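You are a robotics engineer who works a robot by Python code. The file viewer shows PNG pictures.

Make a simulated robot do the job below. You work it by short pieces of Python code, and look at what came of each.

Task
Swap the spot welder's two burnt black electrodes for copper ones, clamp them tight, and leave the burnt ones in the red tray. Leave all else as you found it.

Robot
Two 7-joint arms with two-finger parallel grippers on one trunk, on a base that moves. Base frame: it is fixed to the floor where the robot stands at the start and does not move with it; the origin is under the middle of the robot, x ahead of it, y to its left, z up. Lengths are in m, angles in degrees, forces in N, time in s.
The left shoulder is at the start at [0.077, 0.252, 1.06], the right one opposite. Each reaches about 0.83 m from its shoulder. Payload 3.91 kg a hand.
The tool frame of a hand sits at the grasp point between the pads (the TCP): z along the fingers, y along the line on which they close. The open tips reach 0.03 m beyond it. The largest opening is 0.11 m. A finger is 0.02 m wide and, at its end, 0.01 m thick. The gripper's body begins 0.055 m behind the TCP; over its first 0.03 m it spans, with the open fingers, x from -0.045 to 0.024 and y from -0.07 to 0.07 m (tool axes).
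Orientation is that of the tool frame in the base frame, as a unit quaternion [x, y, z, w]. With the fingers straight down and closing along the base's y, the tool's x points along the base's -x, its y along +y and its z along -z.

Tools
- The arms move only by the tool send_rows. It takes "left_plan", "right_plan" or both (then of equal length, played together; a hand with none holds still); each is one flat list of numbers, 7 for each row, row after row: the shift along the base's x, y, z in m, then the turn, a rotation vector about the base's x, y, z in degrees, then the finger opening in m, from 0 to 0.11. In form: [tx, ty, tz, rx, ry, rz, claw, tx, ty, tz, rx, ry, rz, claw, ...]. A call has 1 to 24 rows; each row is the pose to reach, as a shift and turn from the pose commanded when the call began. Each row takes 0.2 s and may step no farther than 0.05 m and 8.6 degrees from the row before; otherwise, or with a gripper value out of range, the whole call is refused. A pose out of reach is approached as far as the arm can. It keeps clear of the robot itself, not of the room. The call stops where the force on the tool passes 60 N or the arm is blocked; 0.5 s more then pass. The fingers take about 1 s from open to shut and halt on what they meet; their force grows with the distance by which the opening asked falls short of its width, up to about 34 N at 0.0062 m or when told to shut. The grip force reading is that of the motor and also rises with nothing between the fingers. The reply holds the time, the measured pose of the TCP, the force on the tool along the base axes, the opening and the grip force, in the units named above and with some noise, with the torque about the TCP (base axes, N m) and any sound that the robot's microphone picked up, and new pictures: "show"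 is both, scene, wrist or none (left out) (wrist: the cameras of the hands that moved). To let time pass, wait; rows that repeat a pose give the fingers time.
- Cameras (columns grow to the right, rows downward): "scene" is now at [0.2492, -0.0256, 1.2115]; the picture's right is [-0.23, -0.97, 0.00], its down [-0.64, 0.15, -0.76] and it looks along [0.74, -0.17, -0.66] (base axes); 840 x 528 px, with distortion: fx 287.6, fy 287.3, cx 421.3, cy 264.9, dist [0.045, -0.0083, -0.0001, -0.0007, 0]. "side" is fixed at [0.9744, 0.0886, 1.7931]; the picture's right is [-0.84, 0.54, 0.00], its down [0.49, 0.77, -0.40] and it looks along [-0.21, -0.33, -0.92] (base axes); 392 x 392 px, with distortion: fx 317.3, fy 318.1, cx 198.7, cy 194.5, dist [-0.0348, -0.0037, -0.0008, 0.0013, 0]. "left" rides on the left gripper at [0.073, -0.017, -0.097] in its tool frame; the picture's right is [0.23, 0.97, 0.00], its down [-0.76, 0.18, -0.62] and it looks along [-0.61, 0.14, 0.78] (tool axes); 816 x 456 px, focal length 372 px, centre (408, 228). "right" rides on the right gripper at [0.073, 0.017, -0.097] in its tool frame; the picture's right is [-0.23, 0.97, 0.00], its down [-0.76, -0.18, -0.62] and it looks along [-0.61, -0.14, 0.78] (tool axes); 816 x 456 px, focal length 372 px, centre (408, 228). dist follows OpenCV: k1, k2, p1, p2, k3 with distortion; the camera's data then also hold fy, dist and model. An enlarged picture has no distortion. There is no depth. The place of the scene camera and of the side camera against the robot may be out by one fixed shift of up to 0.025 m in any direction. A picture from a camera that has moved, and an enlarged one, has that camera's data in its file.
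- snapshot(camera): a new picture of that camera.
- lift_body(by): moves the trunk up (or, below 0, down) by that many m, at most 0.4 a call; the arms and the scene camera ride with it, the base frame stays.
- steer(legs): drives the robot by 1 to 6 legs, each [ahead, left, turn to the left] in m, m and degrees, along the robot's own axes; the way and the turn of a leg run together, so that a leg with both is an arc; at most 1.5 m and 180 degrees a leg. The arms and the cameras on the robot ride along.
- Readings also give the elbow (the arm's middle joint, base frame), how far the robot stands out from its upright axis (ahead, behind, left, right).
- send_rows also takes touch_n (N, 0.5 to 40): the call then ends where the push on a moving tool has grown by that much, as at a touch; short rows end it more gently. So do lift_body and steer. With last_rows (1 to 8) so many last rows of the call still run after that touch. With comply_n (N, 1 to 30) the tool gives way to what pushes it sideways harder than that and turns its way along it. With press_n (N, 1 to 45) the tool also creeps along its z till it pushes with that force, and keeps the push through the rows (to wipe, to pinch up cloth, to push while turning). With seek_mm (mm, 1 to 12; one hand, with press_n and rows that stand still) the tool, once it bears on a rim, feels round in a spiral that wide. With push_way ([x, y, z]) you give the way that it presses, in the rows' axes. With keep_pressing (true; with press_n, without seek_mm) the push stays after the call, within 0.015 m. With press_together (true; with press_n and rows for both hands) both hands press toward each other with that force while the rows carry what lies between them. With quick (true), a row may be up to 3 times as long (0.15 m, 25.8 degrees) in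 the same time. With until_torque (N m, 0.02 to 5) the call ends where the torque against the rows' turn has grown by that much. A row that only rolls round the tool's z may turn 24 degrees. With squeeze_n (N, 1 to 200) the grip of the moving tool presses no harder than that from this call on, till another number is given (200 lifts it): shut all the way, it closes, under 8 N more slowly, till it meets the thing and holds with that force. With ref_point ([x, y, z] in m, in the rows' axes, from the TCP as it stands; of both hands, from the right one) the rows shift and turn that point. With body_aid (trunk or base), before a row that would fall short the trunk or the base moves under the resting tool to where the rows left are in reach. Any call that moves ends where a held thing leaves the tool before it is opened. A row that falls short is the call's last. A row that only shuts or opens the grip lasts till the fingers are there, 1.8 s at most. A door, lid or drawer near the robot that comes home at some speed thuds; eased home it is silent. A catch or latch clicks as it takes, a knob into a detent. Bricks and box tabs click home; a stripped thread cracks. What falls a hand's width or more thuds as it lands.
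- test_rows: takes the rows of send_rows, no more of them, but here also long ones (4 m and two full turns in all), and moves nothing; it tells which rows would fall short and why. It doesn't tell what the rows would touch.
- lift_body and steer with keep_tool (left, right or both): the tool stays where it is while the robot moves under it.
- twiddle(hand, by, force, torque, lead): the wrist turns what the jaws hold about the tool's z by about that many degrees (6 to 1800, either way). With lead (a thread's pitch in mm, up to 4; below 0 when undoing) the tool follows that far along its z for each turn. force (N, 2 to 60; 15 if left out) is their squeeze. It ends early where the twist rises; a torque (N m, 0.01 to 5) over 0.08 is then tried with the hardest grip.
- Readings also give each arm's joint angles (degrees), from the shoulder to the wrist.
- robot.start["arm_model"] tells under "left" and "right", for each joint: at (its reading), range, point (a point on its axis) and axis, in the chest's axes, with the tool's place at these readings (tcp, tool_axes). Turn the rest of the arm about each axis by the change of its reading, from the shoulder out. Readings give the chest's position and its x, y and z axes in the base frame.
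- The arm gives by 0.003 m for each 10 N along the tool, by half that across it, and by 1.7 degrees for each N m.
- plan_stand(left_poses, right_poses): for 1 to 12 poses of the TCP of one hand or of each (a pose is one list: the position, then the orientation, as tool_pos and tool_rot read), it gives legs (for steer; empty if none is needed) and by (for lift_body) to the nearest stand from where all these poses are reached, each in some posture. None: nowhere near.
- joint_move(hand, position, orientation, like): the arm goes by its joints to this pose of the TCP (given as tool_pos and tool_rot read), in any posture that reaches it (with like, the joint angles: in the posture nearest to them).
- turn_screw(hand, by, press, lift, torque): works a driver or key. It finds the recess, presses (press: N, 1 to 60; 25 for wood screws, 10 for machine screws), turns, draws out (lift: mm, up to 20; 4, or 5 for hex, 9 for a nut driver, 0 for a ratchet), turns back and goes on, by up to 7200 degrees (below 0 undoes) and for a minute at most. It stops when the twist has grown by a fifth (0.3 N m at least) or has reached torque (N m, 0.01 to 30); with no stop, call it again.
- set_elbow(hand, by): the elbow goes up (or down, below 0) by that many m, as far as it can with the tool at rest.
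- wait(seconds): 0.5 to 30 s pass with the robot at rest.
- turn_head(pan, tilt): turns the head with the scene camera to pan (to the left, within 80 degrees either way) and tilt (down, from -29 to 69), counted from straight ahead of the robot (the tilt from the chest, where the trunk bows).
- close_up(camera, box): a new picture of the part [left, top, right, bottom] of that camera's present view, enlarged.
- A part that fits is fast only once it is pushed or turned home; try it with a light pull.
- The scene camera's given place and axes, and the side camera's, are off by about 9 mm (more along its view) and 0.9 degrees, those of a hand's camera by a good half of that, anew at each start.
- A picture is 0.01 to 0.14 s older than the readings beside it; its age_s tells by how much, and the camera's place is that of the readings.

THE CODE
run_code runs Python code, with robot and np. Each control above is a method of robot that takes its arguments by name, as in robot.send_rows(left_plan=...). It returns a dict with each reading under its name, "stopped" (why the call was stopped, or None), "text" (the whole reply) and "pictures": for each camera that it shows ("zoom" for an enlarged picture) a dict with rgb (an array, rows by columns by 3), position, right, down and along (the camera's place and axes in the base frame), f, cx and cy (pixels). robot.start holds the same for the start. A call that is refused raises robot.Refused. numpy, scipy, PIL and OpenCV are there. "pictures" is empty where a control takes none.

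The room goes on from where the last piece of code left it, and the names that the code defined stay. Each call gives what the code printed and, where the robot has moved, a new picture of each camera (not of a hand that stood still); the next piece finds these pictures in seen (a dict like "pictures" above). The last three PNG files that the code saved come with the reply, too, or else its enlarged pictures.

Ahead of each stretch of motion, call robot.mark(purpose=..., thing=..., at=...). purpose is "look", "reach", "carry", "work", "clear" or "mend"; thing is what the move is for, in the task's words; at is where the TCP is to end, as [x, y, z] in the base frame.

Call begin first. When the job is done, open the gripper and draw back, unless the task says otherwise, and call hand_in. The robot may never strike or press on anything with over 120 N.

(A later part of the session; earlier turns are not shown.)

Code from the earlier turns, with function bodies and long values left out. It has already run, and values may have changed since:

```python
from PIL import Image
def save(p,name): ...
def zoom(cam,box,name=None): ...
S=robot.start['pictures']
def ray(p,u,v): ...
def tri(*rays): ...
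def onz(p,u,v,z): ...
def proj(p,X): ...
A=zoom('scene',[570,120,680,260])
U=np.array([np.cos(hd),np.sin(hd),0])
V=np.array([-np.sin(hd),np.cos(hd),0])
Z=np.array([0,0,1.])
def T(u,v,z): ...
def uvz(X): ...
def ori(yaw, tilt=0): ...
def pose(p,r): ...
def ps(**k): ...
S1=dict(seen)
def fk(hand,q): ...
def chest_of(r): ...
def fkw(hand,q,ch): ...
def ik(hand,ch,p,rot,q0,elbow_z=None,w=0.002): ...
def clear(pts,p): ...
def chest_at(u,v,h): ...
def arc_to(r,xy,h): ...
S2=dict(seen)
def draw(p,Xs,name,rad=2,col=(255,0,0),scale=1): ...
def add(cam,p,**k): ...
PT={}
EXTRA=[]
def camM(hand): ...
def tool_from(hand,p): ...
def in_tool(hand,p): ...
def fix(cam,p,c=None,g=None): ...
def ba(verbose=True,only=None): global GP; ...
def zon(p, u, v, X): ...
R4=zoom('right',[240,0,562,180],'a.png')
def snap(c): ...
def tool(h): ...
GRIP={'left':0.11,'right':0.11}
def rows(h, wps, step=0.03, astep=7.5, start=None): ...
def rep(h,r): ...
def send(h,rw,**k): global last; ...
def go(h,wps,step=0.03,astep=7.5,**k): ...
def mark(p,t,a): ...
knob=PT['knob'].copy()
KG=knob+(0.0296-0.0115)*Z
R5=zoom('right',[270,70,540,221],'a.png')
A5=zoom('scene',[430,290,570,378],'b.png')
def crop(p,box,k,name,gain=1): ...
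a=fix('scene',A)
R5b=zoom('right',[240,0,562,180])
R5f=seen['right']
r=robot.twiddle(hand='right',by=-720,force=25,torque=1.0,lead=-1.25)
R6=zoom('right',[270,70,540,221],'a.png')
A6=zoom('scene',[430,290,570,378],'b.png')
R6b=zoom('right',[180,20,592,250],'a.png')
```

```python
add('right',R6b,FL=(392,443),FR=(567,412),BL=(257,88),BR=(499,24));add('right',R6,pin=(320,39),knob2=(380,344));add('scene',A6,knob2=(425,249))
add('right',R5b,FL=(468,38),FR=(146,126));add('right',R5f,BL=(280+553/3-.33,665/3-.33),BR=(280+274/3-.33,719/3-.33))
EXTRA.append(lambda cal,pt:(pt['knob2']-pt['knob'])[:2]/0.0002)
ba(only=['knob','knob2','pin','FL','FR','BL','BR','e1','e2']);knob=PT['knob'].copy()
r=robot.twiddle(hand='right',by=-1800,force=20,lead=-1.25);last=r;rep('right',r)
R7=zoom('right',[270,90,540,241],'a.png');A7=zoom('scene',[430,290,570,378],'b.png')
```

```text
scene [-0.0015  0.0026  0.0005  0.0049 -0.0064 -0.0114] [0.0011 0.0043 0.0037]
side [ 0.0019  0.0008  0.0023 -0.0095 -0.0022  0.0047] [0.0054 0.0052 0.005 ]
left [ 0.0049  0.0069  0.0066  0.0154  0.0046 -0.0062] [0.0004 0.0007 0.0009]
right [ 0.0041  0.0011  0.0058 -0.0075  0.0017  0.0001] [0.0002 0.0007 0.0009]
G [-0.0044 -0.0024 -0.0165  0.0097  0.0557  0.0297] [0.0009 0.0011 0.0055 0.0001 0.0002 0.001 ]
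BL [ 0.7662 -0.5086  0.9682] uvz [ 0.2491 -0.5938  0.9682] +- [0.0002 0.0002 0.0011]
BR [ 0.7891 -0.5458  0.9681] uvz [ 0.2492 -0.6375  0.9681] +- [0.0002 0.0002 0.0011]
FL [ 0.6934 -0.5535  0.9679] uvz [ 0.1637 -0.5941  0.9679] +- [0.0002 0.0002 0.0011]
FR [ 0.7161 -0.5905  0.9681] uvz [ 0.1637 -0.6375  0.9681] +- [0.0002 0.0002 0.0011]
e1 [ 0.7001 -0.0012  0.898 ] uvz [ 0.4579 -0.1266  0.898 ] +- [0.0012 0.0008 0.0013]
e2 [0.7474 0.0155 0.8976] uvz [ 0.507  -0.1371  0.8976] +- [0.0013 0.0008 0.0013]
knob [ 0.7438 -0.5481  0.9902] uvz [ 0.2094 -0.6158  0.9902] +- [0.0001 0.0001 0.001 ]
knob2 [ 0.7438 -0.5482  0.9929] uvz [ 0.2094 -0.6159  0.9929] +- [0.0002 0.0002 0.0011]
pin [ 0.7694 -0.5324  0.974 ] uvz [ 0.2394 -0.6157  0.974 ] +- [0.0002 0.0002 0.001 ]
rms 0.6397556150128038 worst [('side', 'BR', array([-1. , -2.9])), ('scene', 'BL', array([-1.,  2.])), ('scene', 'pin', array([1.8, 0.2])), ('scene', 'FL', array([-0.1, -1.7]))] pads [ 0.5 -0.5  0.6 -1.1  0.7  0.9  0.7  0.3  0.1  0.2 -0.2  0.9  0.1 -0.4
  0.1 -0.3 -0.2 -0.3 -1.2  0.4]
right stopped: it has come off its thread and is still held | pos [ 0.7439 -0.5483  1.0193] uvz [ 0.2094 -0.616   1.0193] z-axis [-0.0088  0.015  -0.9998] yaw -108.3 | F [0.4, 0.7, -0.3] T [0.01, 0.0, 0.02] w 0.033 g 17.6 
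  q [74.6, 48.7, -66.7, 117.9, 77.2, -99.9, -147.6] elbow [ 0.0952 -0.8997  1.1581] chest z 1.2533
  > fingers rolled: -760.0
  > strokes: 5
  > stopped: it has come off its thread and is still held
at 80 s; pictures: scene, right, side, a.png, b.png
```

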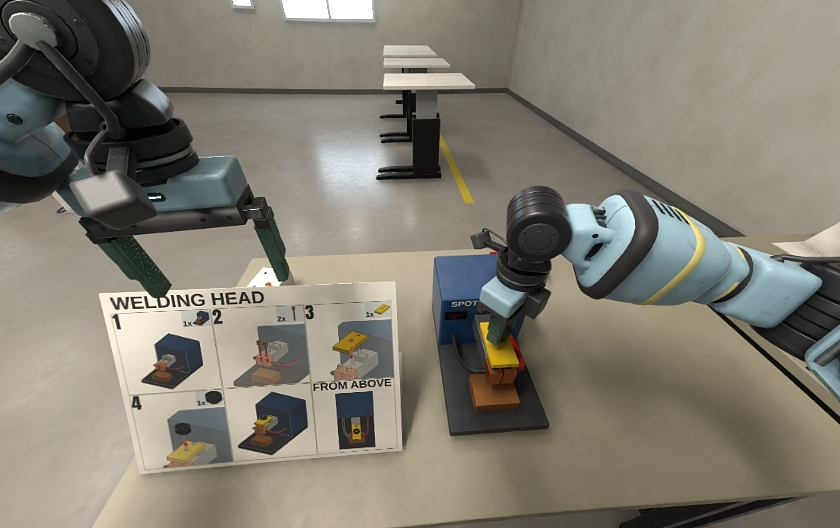

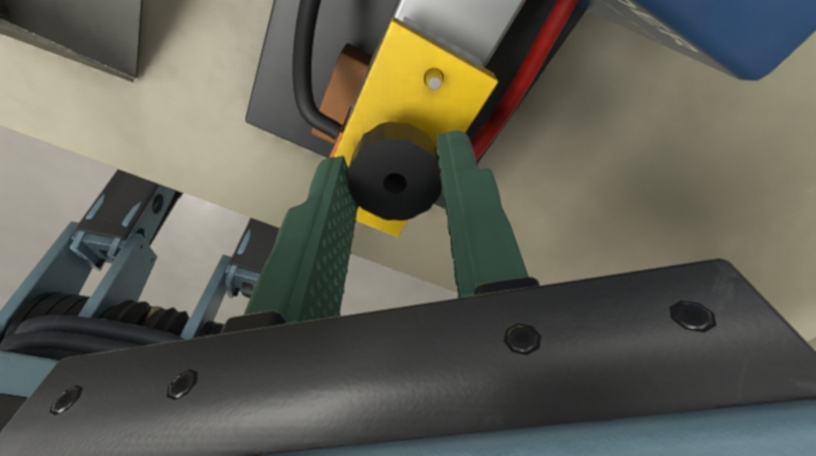

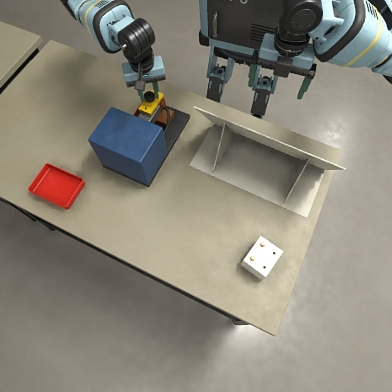

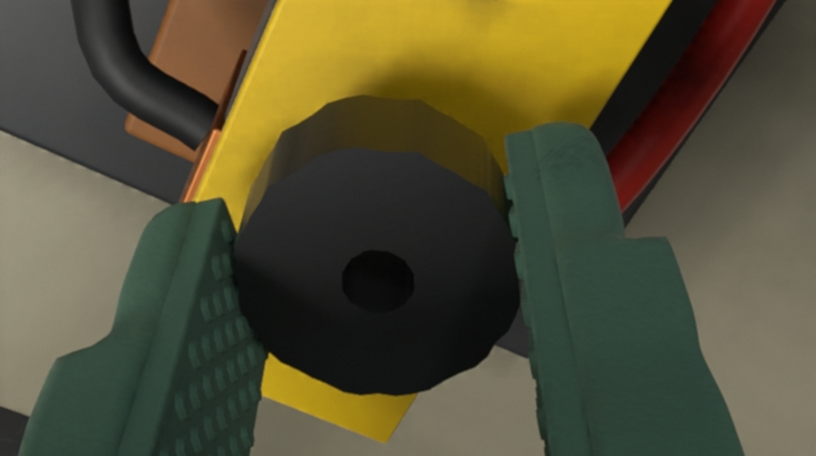

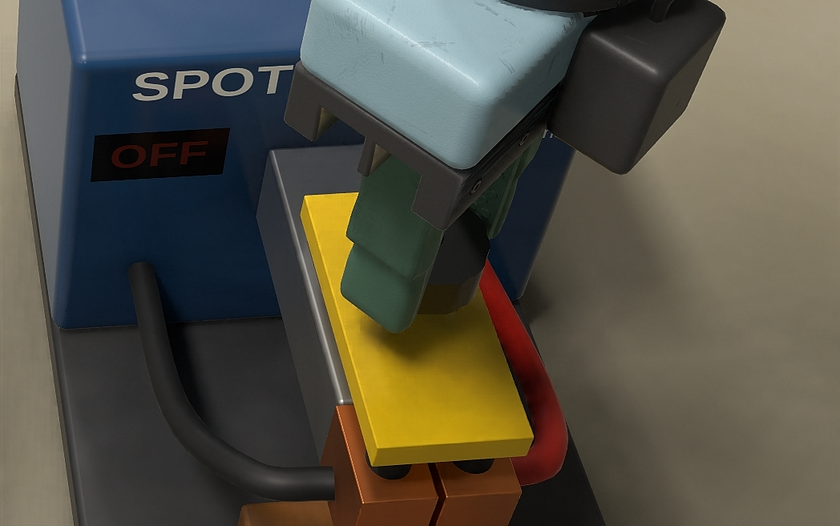

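```python
YB=211.4
# table height from the welder's base corner shadow and table edge
print('table',tri(ray(fix('scene',S1['scene']),463,485),ray(fix('scene',S2['scene']),444,496),ray(fix('side',S['side']),341,150)))
KP=T(0.15,-0.80,0.861)
mark('carry','clamp knob',KP)
p,rt=tool('right');GRIP['right']=0.0
r=go('right',[(p+0.022*Z,None,0.0,0.006)],squeeze_n=20,touch_n=8)
if r['stopped'] is None:
    r=go('right',[(T(0.19,-0.68,1.048),ori(240),None),(T(0.155,-0.78,0.99),ori(222),None),(KP+0.05*Z,ori(YB),None),(KP+0.012*Z,None,None,0.02)],step=0.04)
    R8=zoom('right',[270,90,540,241],'a.png')
```

```text
table (array([ 0.2432, -0.1243,  0.8148]), [0.0020250804898890853, 0.0013020167092686486, 0.0019452412359401922])
right stopped: None | pos [ 0.7419 -0.5492  1.0409] uvz [ 0.2072 -0.6157  1.0409] z-axis [-0.008   0.0144 -0.9999] yaw -108.3 | F [-0.1, -0.2, 0.2] T [0.0, -0.03, 0.03] w 0.033 g 17.9 
  q [76.6, 48.4, -65.3, 118.3, 79.8, -102.1, -146.8] elbow [ 0.0957 -0.8988  1.1666] chest z 1.2533
  > right joints allow a turn about the tool's z of: [320.0, -20.0]
right stopped: None | pos [ 0.7928 -0.7376  0.8715] uvz [ 0.1522 -0.803   0.8715] z-axis [-0.001   0.0014 -1.    ] yaw -148.7 | F [0.0, 0.0, -0.2] T [0.04, -0.01, 0.0] w 0.033 g 18.1 
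  q [49.3, 77.6, -69.8, 118.4, 66.2, -69.4, -128.5] elbow [-0.0462 -1.0058  1.18  ] chest z 1.2533
  > right joints allow a turn about the tool's z of: [300.0, -40.0]
at 84 s; pictures: scene, right, side, a.png
```

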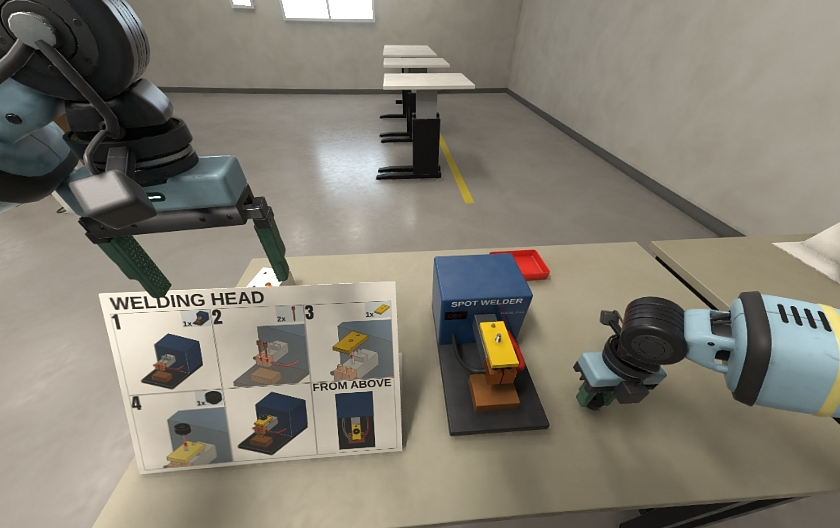

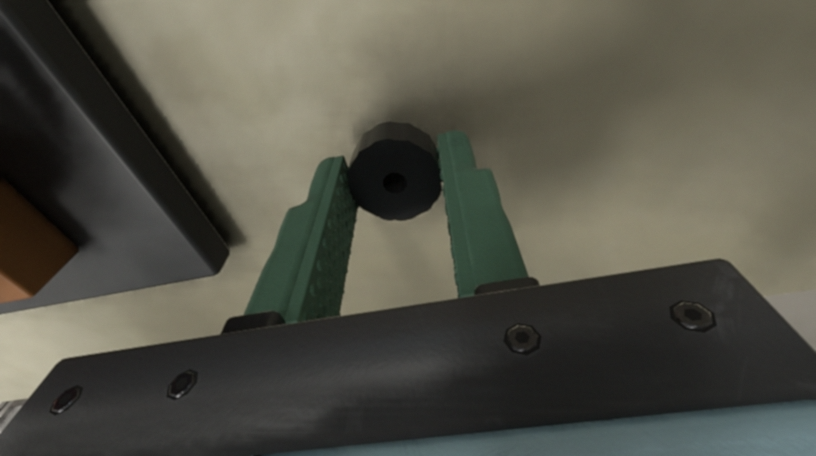

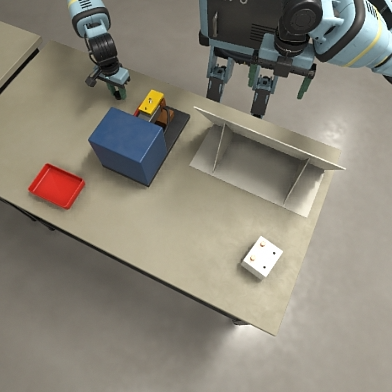

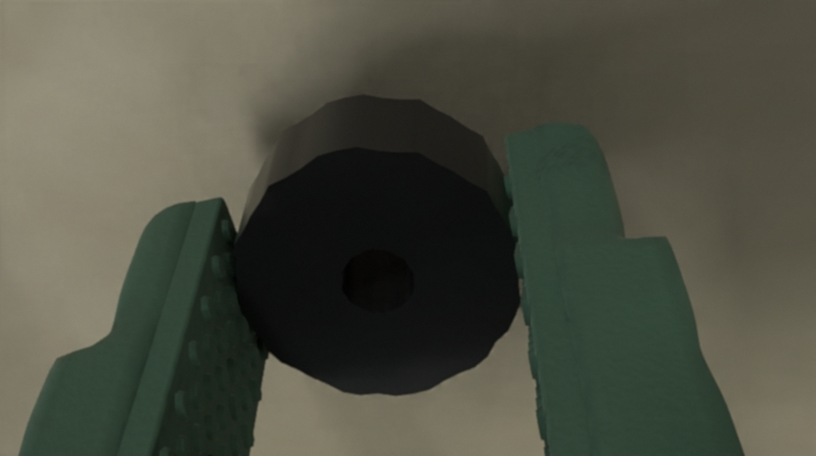

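```python
p,rt=tool('right')
r=go('right',[(p-0.02*Z,None,None,0.002)],touch_n=3)
KPOSE=tool('right')
A8=zoom('scene',[430,290,570,378],'b.png');B8=zoom('side',[122,80,187,145],'c.png');R9=zoom('right',[270,90,540,241],'a.png')
```

```text
right stopped: stopped in row 8 (right hand): the force on the tool changed by as much as was asked; the commanded pose now lies on the row's line, as far along as the tool got | pos [ 0.7898 -0.7352  0.8614] uvz [ 0.1508 -0.7993  0.8614] z-axis [-0.0031  0.0016 -1.    ] yaw -148.8 | F [0.7, 0.5, 0.1] T [0.01, 0.0, -0.02] w 0.033 g 18.3 
  q [48.5, 76.5, -70.3, 117.4, 65.1, -68.6, -128.2] elbow [-0.0446 -1.0042  1.1742] chest z 1.2533
  > right joints allow a turn about the tool's z of: [300.0, -40.0]
  > stopped in row 8 (right hand): the force on the tool changed by as much as was asked; the commanded pose now lies on the row's line, as far along as the tool got
at 86 s; pictures: scene, right, side, b.png, c.png, a.png
```

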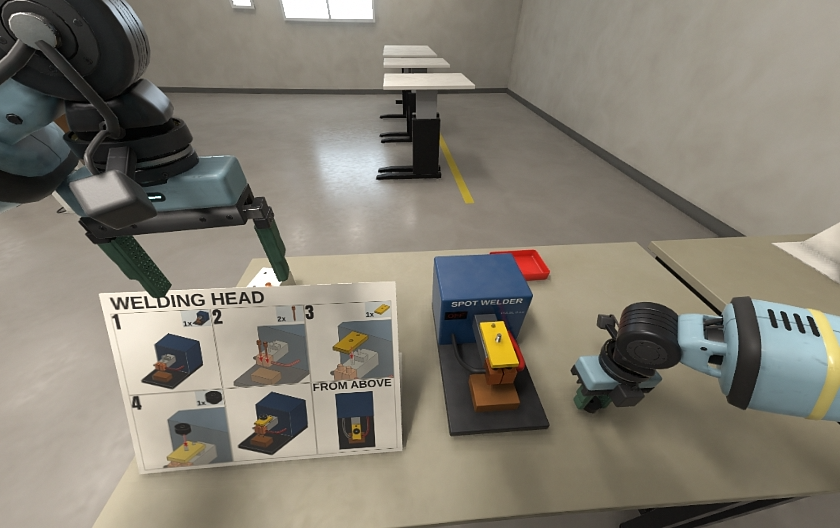

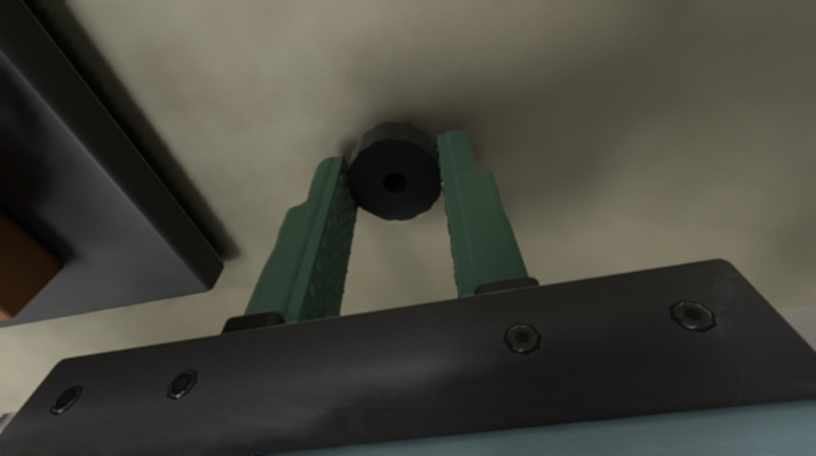

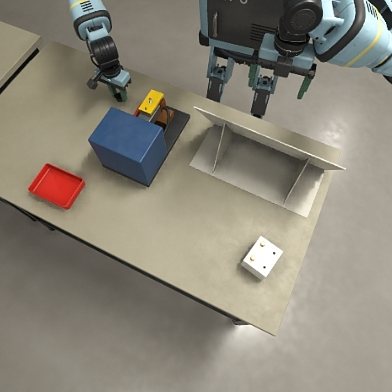

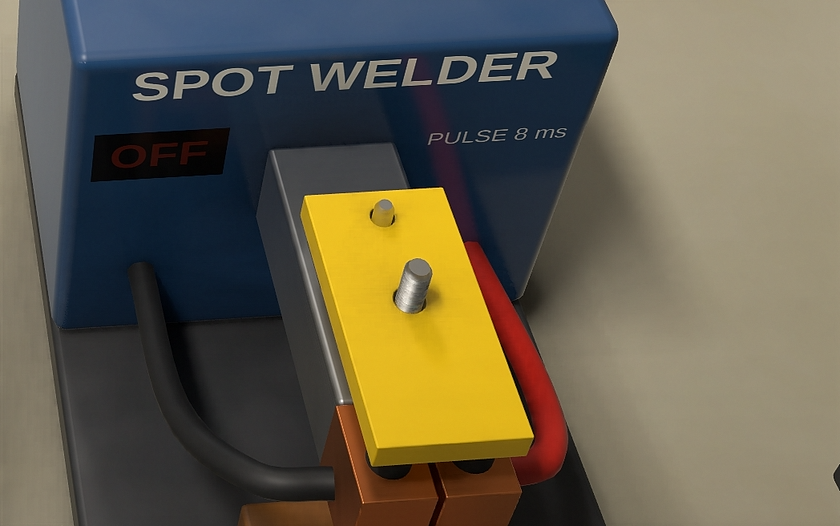

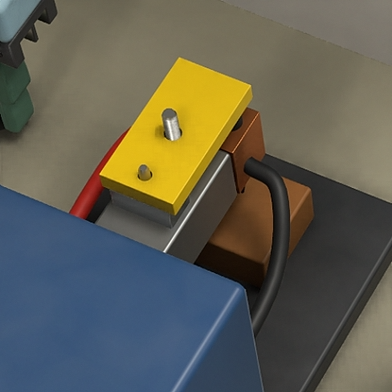

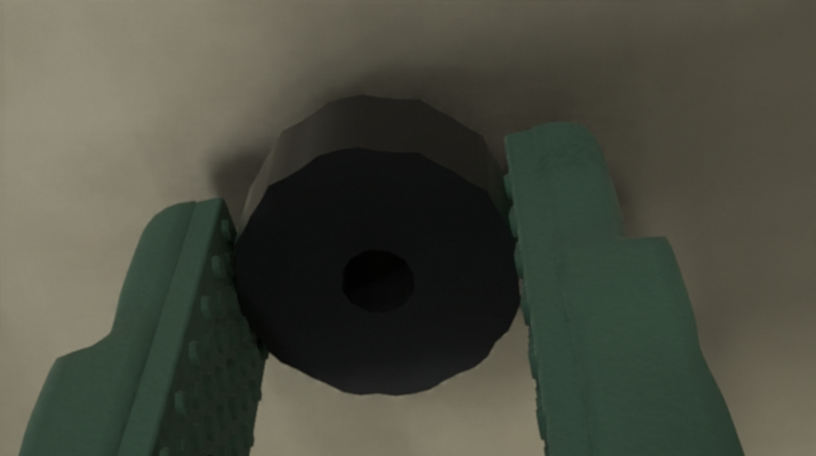

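```python
def still(h,g,n=1,**k): return send(h,[[0,0,0,0,0,0,g]]*n,**k)
PG=np.array([knob[0],knob[1],0.9890])
mark('clear','clamp knob',KPOSE[0]+0.05*Z)
r=still('right',0.056)
mark('reach','yellow clamp plate',PG)
r=go('right',[(KPOSE[0]+0.04*Z,None,0.058,0.02),(T(0.165,-0.77,1.0),None,None),(T(0.195,-0.68,1.045),None,None),(PG+0.048*Z,ori(YB),None,0.025),(PG+0.02*Z,None,None,0.012)],step=0.04)
R10=zoom('right',[180,10,592,240],'a.png')
print(proj(fix('right',R10),[knob[0],knob[1],0.985]),proj(fix('right',R10),PT['pin']))
```

```text
right stopped: None | pos [ 0.7898 -0.7353  0.8614] uvz [ 0.1508 -0.7994  0.8614] z-axis [-0.003   0.0016 -1.    ] yaw -148.8 | F [0.3, -0.6, -0.3] T [0.0, -0.01, 0.03] w 0.0562 g 0.0 
  q [48.5, 76.5, -70.3, 117.4, 65.1, -68.5, -128.2] elbow [-0.0446 -1.0042  1.1742] chest z 1.2533
  > left_mean force: [0.36, -0.56, 0.21]
  > right_mean force: [-0.05, 0.02, 0.03]
  > right joints allow a turn about the tool's z of: [300.0, -40.0]
right stopped: None | pos [ 0.7446 -0.549   1.009 ] uvz [ 0.2097 -0.6169  1.009 ] z-axis [-0.001  -0.0003 -1.    ] yaw -148.3 | F [0.4, 0.0, 0.2] T [0.0, 0.03, 0.0] w 0.0591 g 0.1 
  q [74.1, 48.4, -67.7, 117.4, 76.0, -99.7, -107.8] elbow [ 0.0904 -0.8978  1.151 ] chest z 1.2529
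  > right joints allow a turn about the tool's z of: [280.0, -60.0]
[422.3255 331.145 ] [380.4915 149.8602]
at 90 s; pictures: scene, right, side, a.png
```

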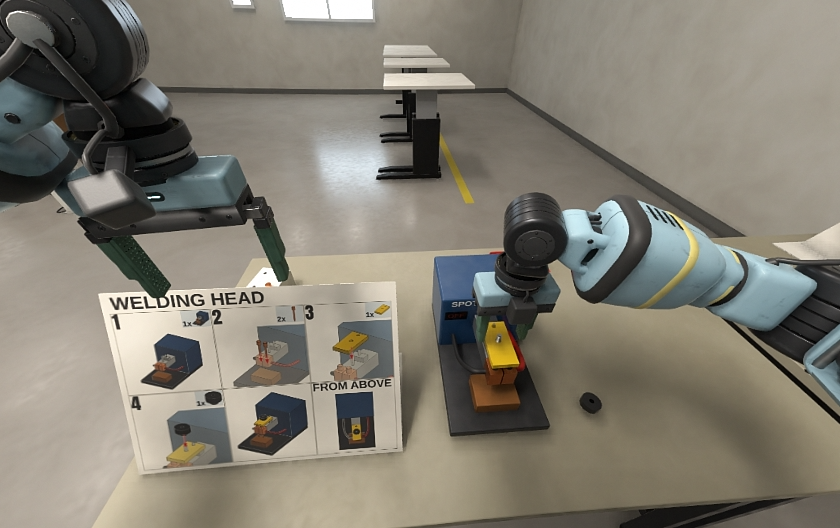

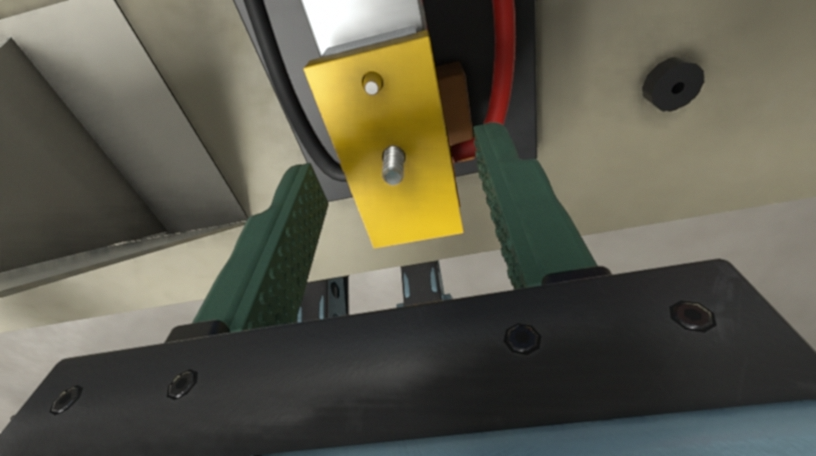

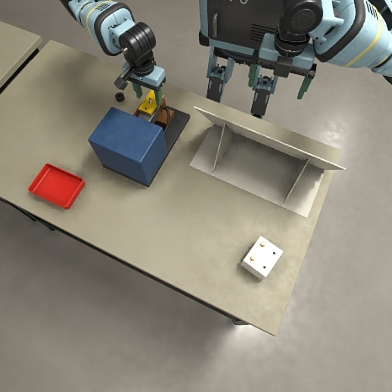

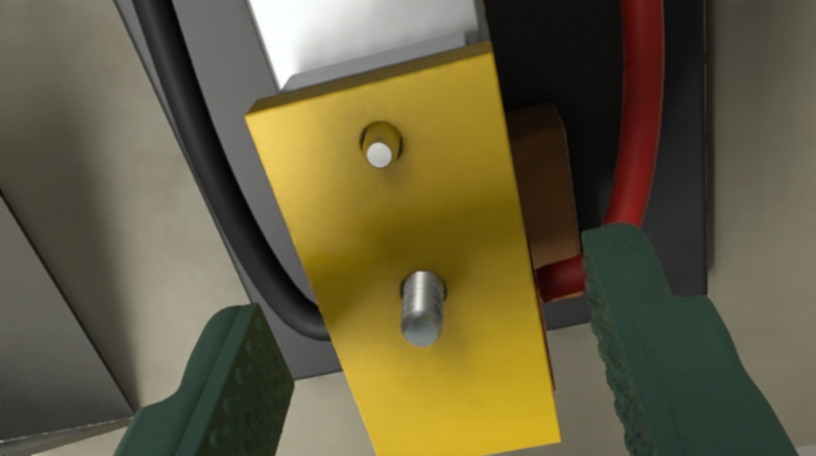

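```python
add('right',R10,pin=(379,154),stud=(421,332));add('scene',A8,stud=(419,269),pin=(386,206));add('side',B8,stud=(168,114));add('right',R4,stud=(400,279))
r=go('right',[(PG,ori(YB),0.054,0.01)])
r=still('right',0.0,3,squeeze_n=25)
PPOSE0=tool('right');R11=zoom('right',[180,40,592,270],'a.png');A11=zoom('scene',[430,290,570,378],'b.png')
```

```text
right stopped: None | pos [ 0.7436 -0.5473  0.9897] uvz [ 0.2097 -0.6149  0.9897] z-axis [ 0.0065  0.0039 -1.    ] yaw -148.8 | F [0.2, -0.2, -0.4] T [0.05, 0.01, -0.02] w 0.055 g 0.0 
  q [72.2, 48.2, -68.9, 116.9, 73.1, -97.7, -107.6] elbow [ 0.0886 -0.8993  1.1462] chest z 1.2529
  > right joints allow a turn about the tool's z of: [280.0, -60.0]
right stopped: None | pos [ 0.7435 -0.5472  0.9897] uvz [ 0.2096 -0.6148  0.9897] z-axis [ 0.0064  0.0037 -1.    ] yaw -148.8 | F [-0.1, 0.4, 0.4] T [0.02, 0.01, -0.01] w 0.0431 g 19.8 
  q [72.2, 48.2, -68.9, 116.9, 73.1, -97.7, -107.6] elbow [ 0.0886 -0.8993  1.1462] chest z 1.2529
  > left_mean force: [-0.3, -0.06, -0.1]
  > right_mean force: [0.09, -0.05, -0.08]
  > right joints allow a turn about the tool's z of: [280.0, -60.0]
at 93 s; pictures: scene, right, side, a.png, b.png
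```

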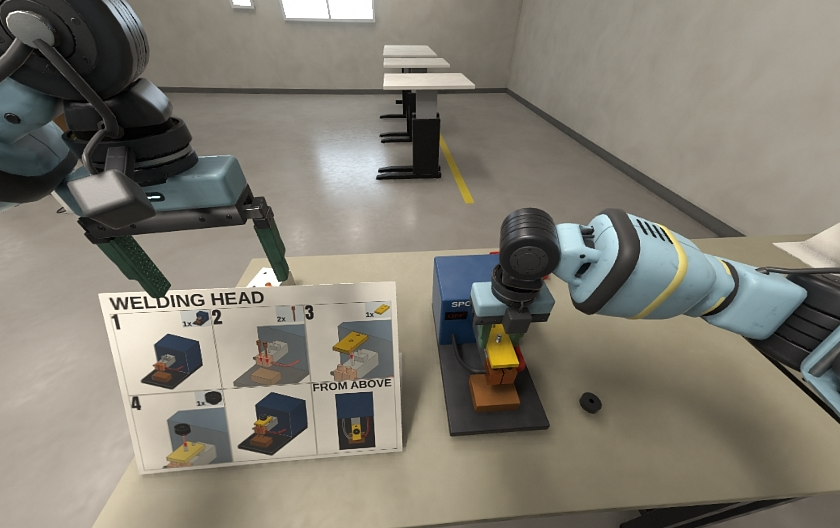

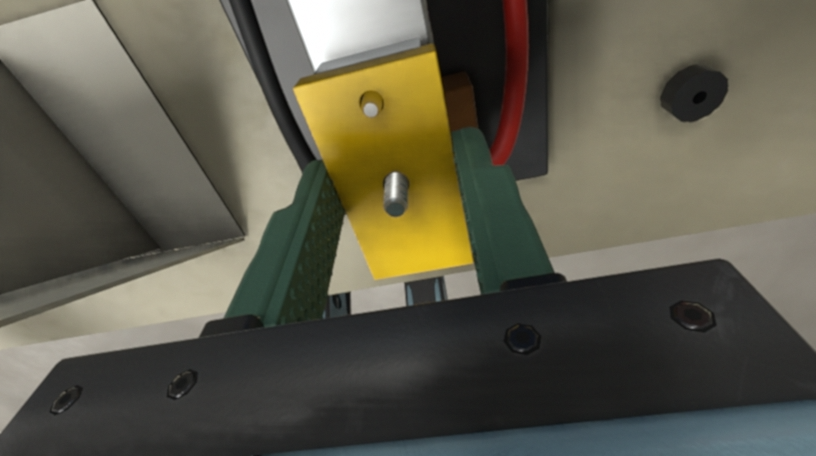

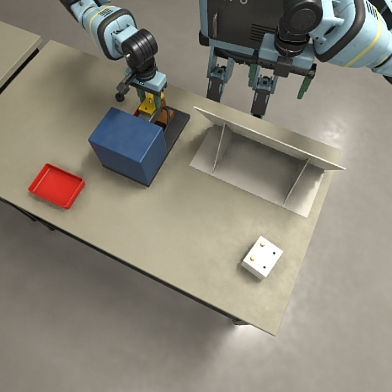

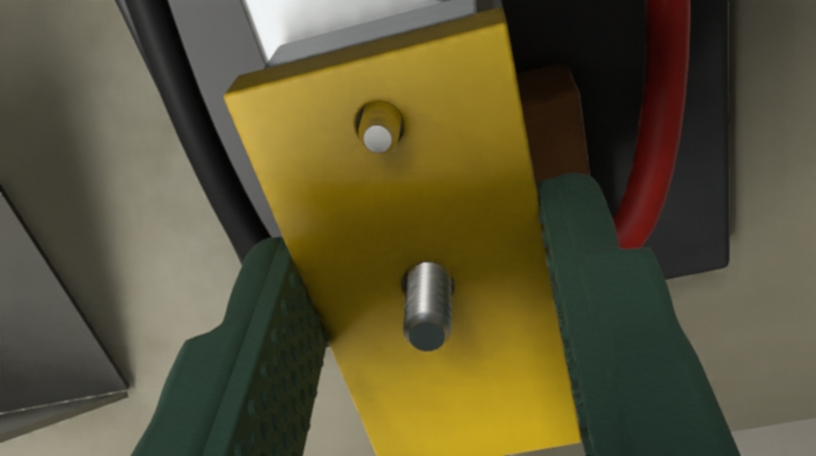

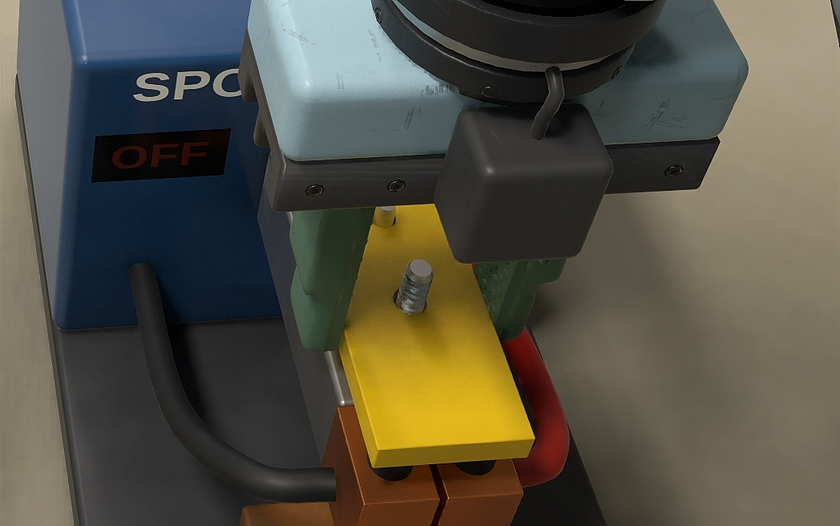

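```python
add('right',R11,pin=(377,138),stud=(427,336))
PP=T(0.17,-0.885,0.850)
mark('carry','yellow clamp plate',PP)
p,rt=tool('right')
r=go('right',[(p+0.036*Z,None,0.0,0.005)],touch_n=8)
if r['stopped'] is None:
    R12=zoom('right',[180,40,592,270],'a.png')
    r=go('right',[(T(0.2,-0.66,1.04),None,None),(T(0.185,-0.76,1.025),None,None),(T(0.172,-0.86,0.95),None,None),(PP+0.04*Z,None,None),(PP+0.010*Z,None,None,0.015)],step=0.04)
    p,rt=tool('right')
    r=go('right',[(p-0.02*Z,None,None,0.002)],touch_n=3)
    PPOSE=tool('right');R13=zoom('right',[180,40,592,270],'a.png')
    A13=zoom('scene',[430,308,570,396],'b.png');B13=zoom('side',[122,80,187,145],'c.png')
```

```text
right stopped: stopped in row 6 (right hand): the held thing left the tool; the commanded pose is now the measured one | pos [ 0.7442 -0.5457  1.0139] uvz [ 0.211  -0.6139  1.0139] z-axis [ 0.0041 -0.0056 -1.    ] yaw -148.7 | F [0.0, -0.2, 0.7] T [-0.02, 0.02, 0.0] w 0.0256 g 0.1 
  q [74.5, 47.9, -67.3, 117.4, 76.3, -100.6, -107.0] elbow [ 0.0925 -0.8946  1.1541] chest z 1.2529
  > right joints allow a turn about the tool's z of: [280.0, -60.0]
  > stopped in row 6 (right hand): the held thing left the tool; the commanded pose is now the measured one
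at 95 s; pictures: scene, right, side
```

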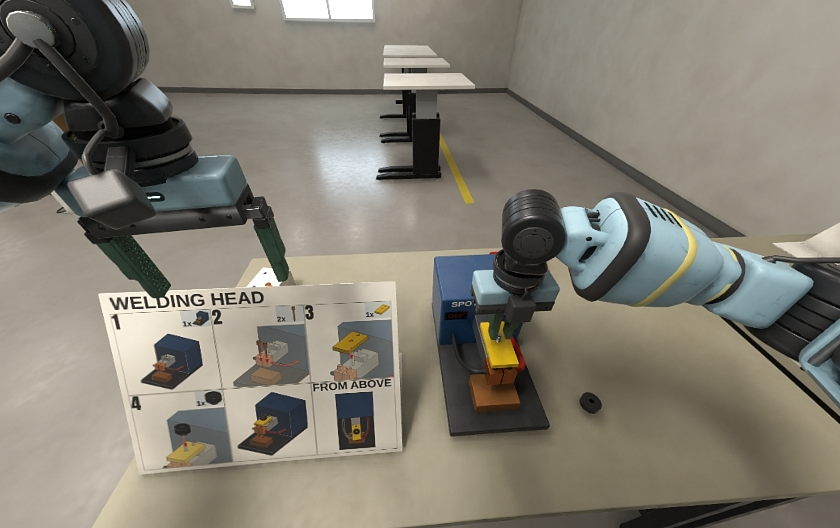

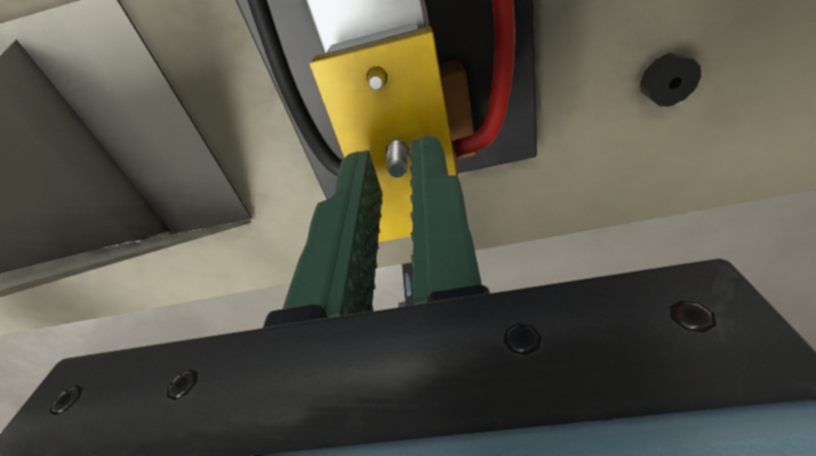

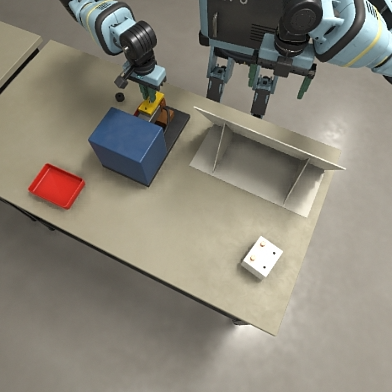

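```python
PG=np.array([knob[0],knob[1],0.9855])
mark('mend','yellow clamp plate',PG)
r=still('right',0.056)
A12=zoom('scene',[430,290,570,378],'c.png')
r=go('right',[(PG,ori(YB),0.056,0.008)])
r=still('right',0.0,3,squeeze_n=200)
PPOSE0=tool('right');R11b=zoom('right',[180,40,592,270],'a.png')
r=send('right',[[0,0,0.003,0,0,0,0],[0,0,0.006,0,0,0,0],[0,0,0.008,0,0,0,0]],touch_n=12)
R12=zoom('right',[180,40,592,270],'b.png')
```

```text
right stopped: None | pos [ 0.7443 -0.546   1.0138] uvz [ 0.2109 -0.6142  1.0138] z-axis [ 0.0037 -0.0066 -1.    ] yaw -148.7 | F [0.6, -0.4, -0.2] T [0.02, 0.04, 0.0] w 0.0556 g 0.0 
  q [74.6, 47.9, -67.4, 117.3, 76.3, -100.8, -106.9] elbow [ 0.0948 -0.8961  1.1562] chest z 1.2529
  > left_mean force: [0.09, -0.33, -0.26]
  > right_mean force: [0.13, -0.11, -0.27]
  > right joints allow a turn about the tool's z of: [280.0, -60.0]
right stopped: None | pos [ 0.7442 -0.5503  0.9856] uvz [ 0.2086 -0.6178  0.9856] z-axis [-0.0004  0.0012 -1.    ] yaw -148.7 | F [0.1, -0.6, 0.3] T [0.0, 0.01, -0.04] w 0.0556 g 0.1 
  q [71.6, 48.5, -68.7, 116.8, 73.1, -97.4, -108.1] elbow [ 0.087  -0.9028  1.1463] chest z 1.2529
  > right joints allow a turn about the tool's z of: [280.0, -60.0]
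right stopped: None | pos [ 0.7439 -0.5495  0.9853] uvz [ 0.2088 -0.617   0.9853] z-axis [-0.0038  0.0046 -1.    ] yaw -148.5 | F [-0.8, 2.2, 0.6] T [0.03, 0.01, -0.02] w 0.0433 g 33.5 
  q [71.5, 48.5, -68.6, 116.9, 73.2, -97.2, -108.2] elbow [ 0.087  -0.9028  1.1463] chest z 1.254
  > left_mean force: [-0.22, -0.17, 0.12]
  > right_mean force: [-0.88, 1.8, 0.1]
  > right joints allow a turn about the tool's z of: [280.0, -60.0]
right stopped: None | pos [ 0.7433 -0.55    0.9918] uvz [ 0.208  -0.6171  0.9918] z-axis [-0.001   0.0033 -1.    ] yaw -148.5 | F [-1.0, 2.3, -1.4] T [0.04, 0.06, 0.0] w 0.0433 g 33.9 
  q [72.1, 48.6, -68.2, 117.2, 73.9, -97.9, -107.9] elbow [ 0.0915 -0.8997  1.1468] chest z 1.254
  > right joints allow a turn about the tool's z of: [280.0, -60.0]
at 99 s; pictures: scene, right, side, c.png, a.png, b.png
```

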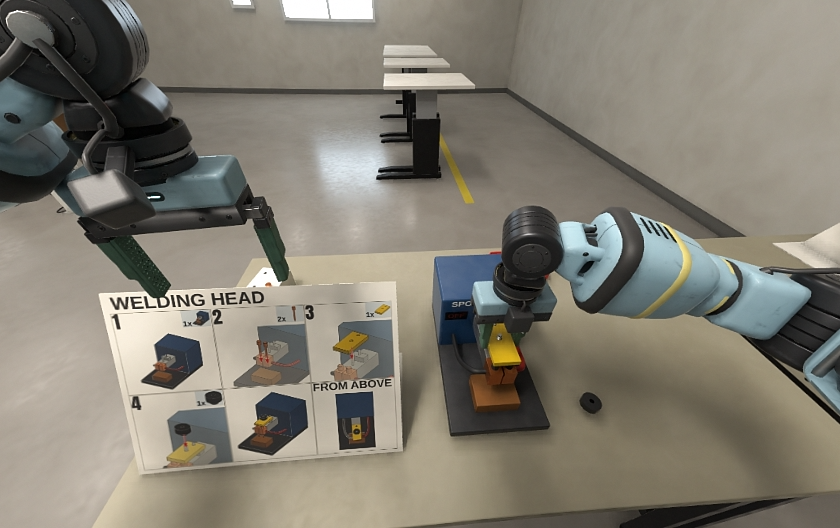

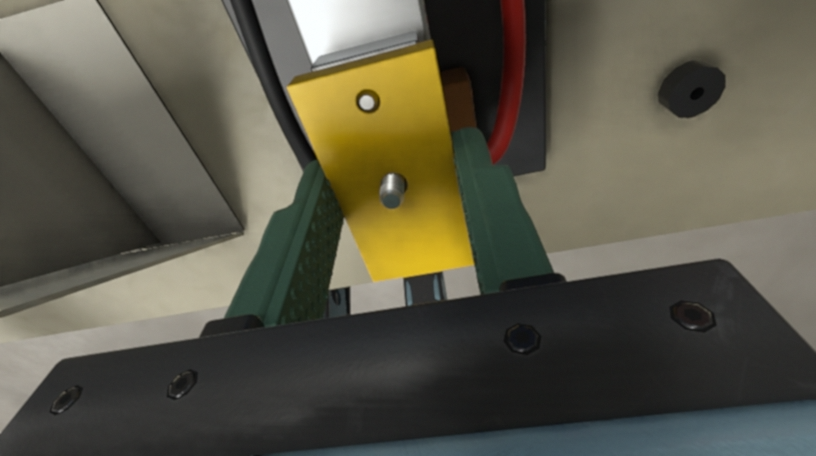

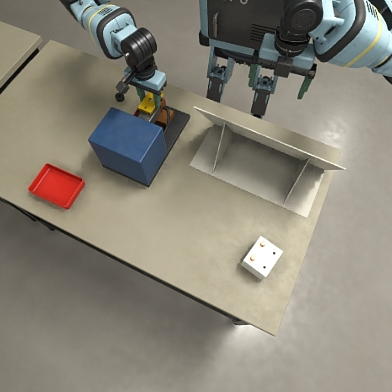

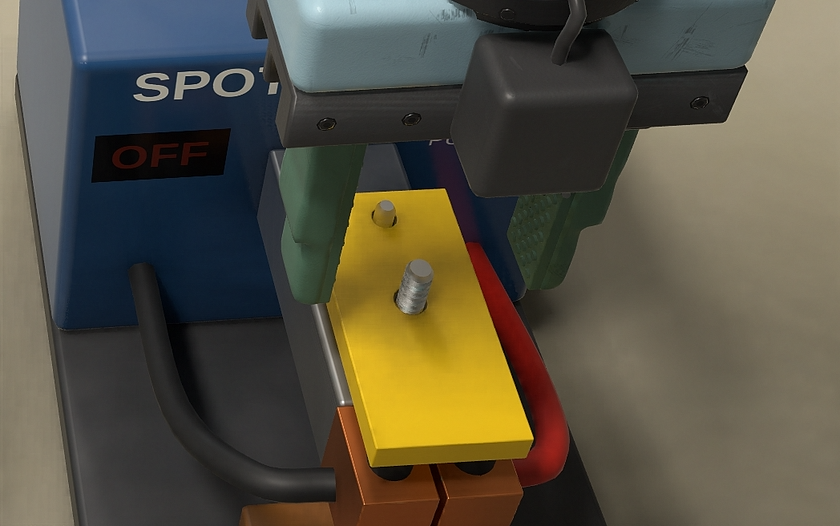

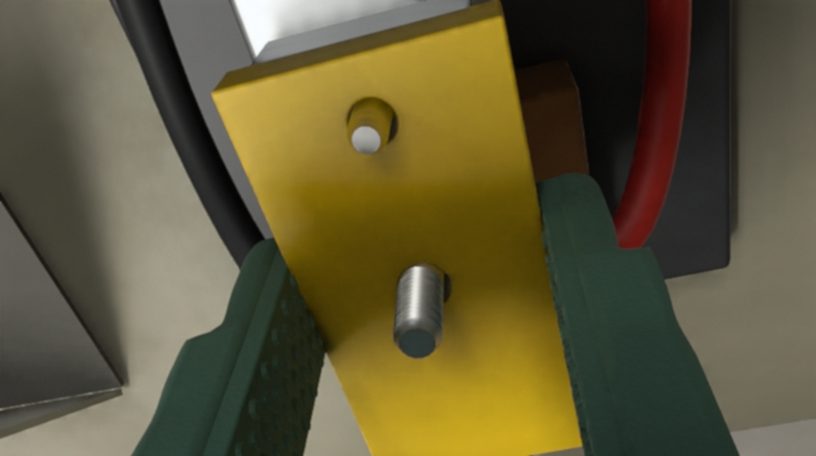

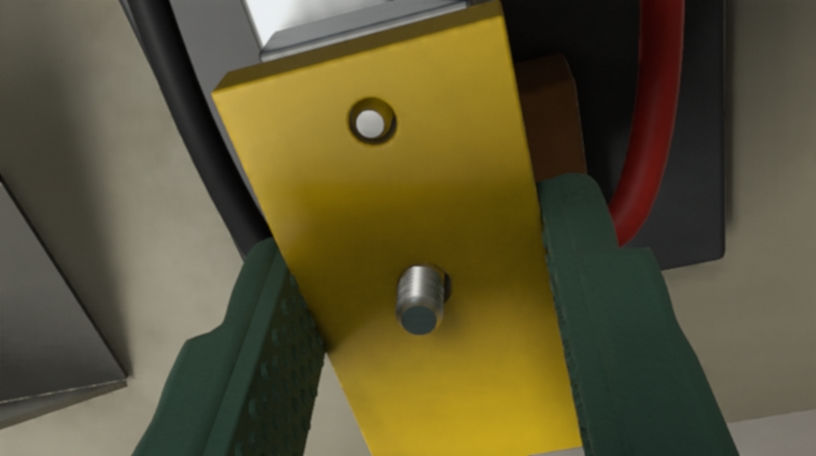

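```python
mark('carry','yellow clamp plate',PP)
p,rt=tool('right');o=0.0016*V+0.0004*U
r=go('right',[(p+o+0.003*Z,None,0.0,0.004),(p+o+0.028*Z,None,0.0,0.003)],touch_n=10)
R12b=zoom('right',[180,40,592,270],'a.png');A12=zoom('scene',[430,290,570,378],'b.png')
```

```text
right stopped: None | pos [ 0.7428 -0.547   1.0198] uvz [ 0.2091 -0.6143  1.0198] z-axis [-0.0016  0.004  -1.    ] yaw -148.6 | F [-0.7, 0.1, -0.3] T [-0.01, -0.04, -0.01] w 0.043 g 33.7 
  q [74.8, 48.1, -66.4, 117.9, 77.1, -101.1, -106.8] elbow [ 0.0931 -0.8956  1.1575] chest z 1.254
  > right joints allow a turn about the tool's z of: [280.0, -60.0]
at 101 s; pictures: scene, right, side, a.png, b.png
```

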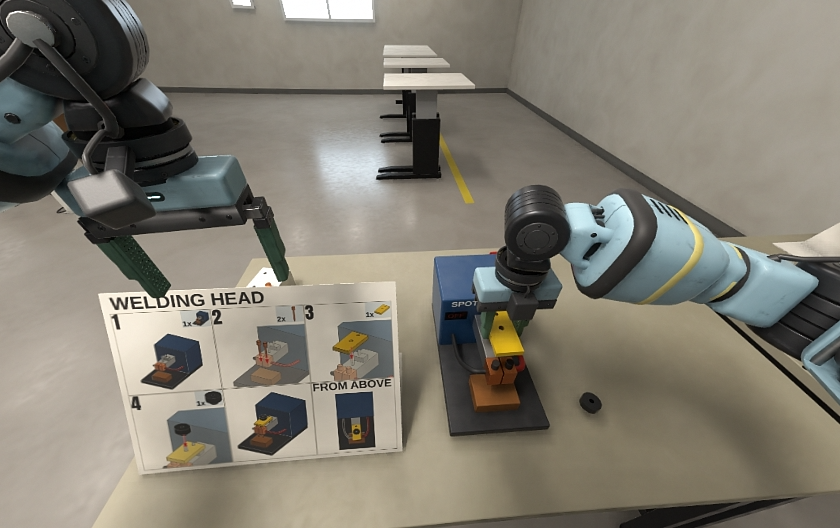

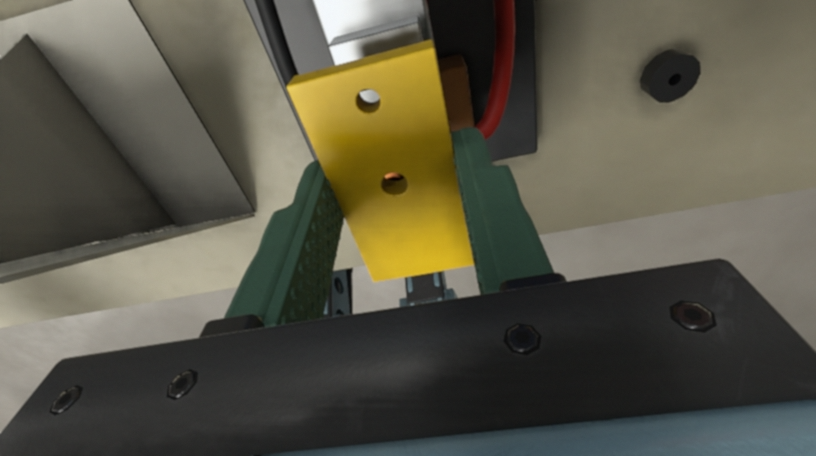

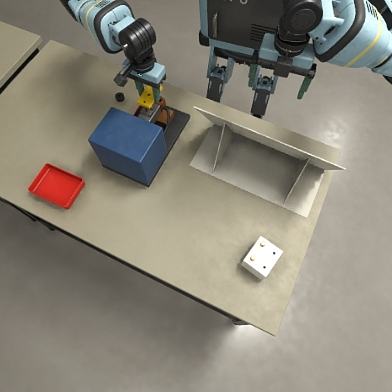

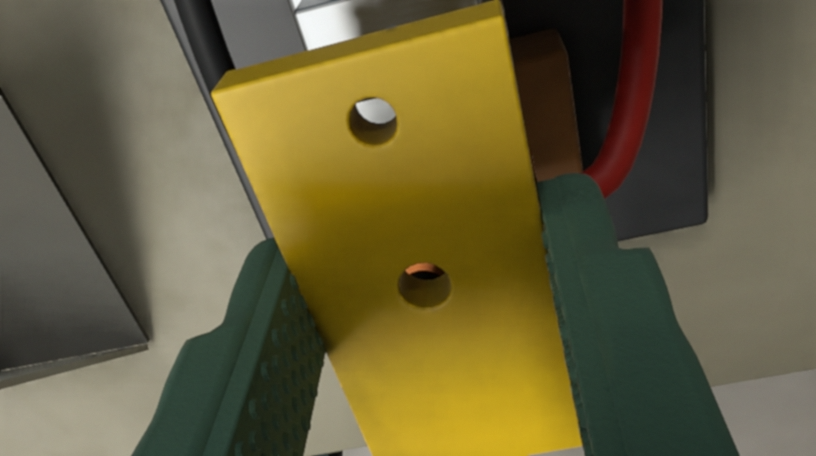

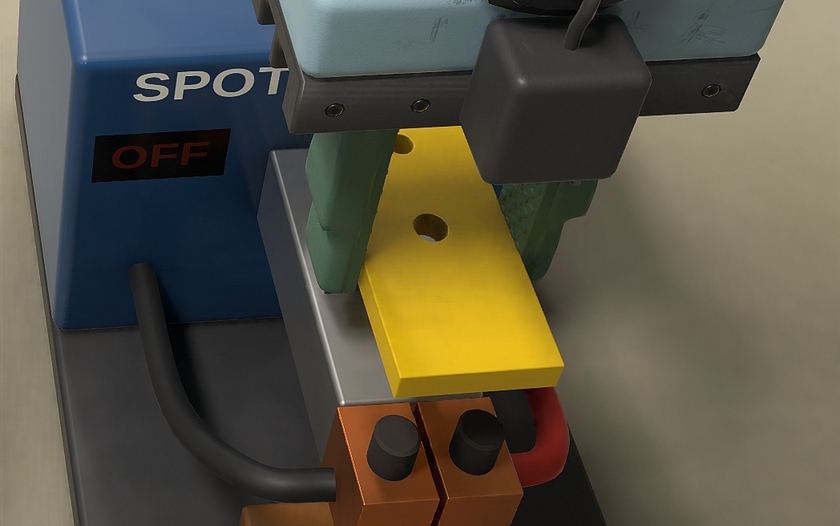

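```python
r=go('right',[(T(0.207,-0.63,1.038),ori(YB),None,0.02),(T(0.185,-0.76,1.025),None,None),(T(0.172,-0.86,0.95),None,None),(PP+0.04*Z,None,None),(PP+0.008*Z,None,None,0.015)],step=0.04)
p,rt=tool('right')
r=go('right',[(p-0.018*Z,None,None,0.002)],touch_n=2.5)
PPOSE=tool('right');R13=zoom('right',[180,40,592,270],'a.png')
A13=zoom('scene',[430,308,570,396],'b.png');B13=zoom('side',[122,80,187,145],'c.png')
```

```text
right stopped: None | pos [ 0.8515 -0.7983  0.8583] uvz [ 0.1705 -0.8854  0.8583] z-axis [ 0.0015 -0.0015 -1.    ] yaw -148.5 | F [0.1, -0.1, -0.5] T [-0.01, 0.02, -0.02] w 0.043 g 34.1 
  q [49.1, 82.6, -71.0, 107.1, 73.4, -62.1, -144.2] elbow [-0.0635 -1.0158  1.1992] chest z 1.254
  > right joints allow a turn about the tool's z of: [310.0, -20.0]
right stopped: stopped in row 7 (right hand): the force on the tool changed by as much as was asked; the commanded pose now lies on the row's line, as far along as the tool got | pos [ 0.8514 -0.7996  0.8511] uvz [ 0.1698 -0.8865  0.8511] z-axis [ 0.001  -0.0015 -1.    ] yaw -148.6 | F [-0.4, -0.2, 0.0] T [0.03, 0.02, 0.03] w 0.043 g 33.9 
  q [48.4, 81.8, -71.2, 106.0, 72.9, -61.2, -144.5] elbow [-0.0611 -1.0121  1.1958] chest z 1.254
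  > right joints allow a turn about the tool's z of: [310.0, -20.0]
  > stopped in row 7 (right hand): the force on the tool changed by as much as was asked; the commanded pose now lies on the row's line, as far along as the tool got
at 106 s; pictures: scene, right, side, a.png, b.png, c.png
```

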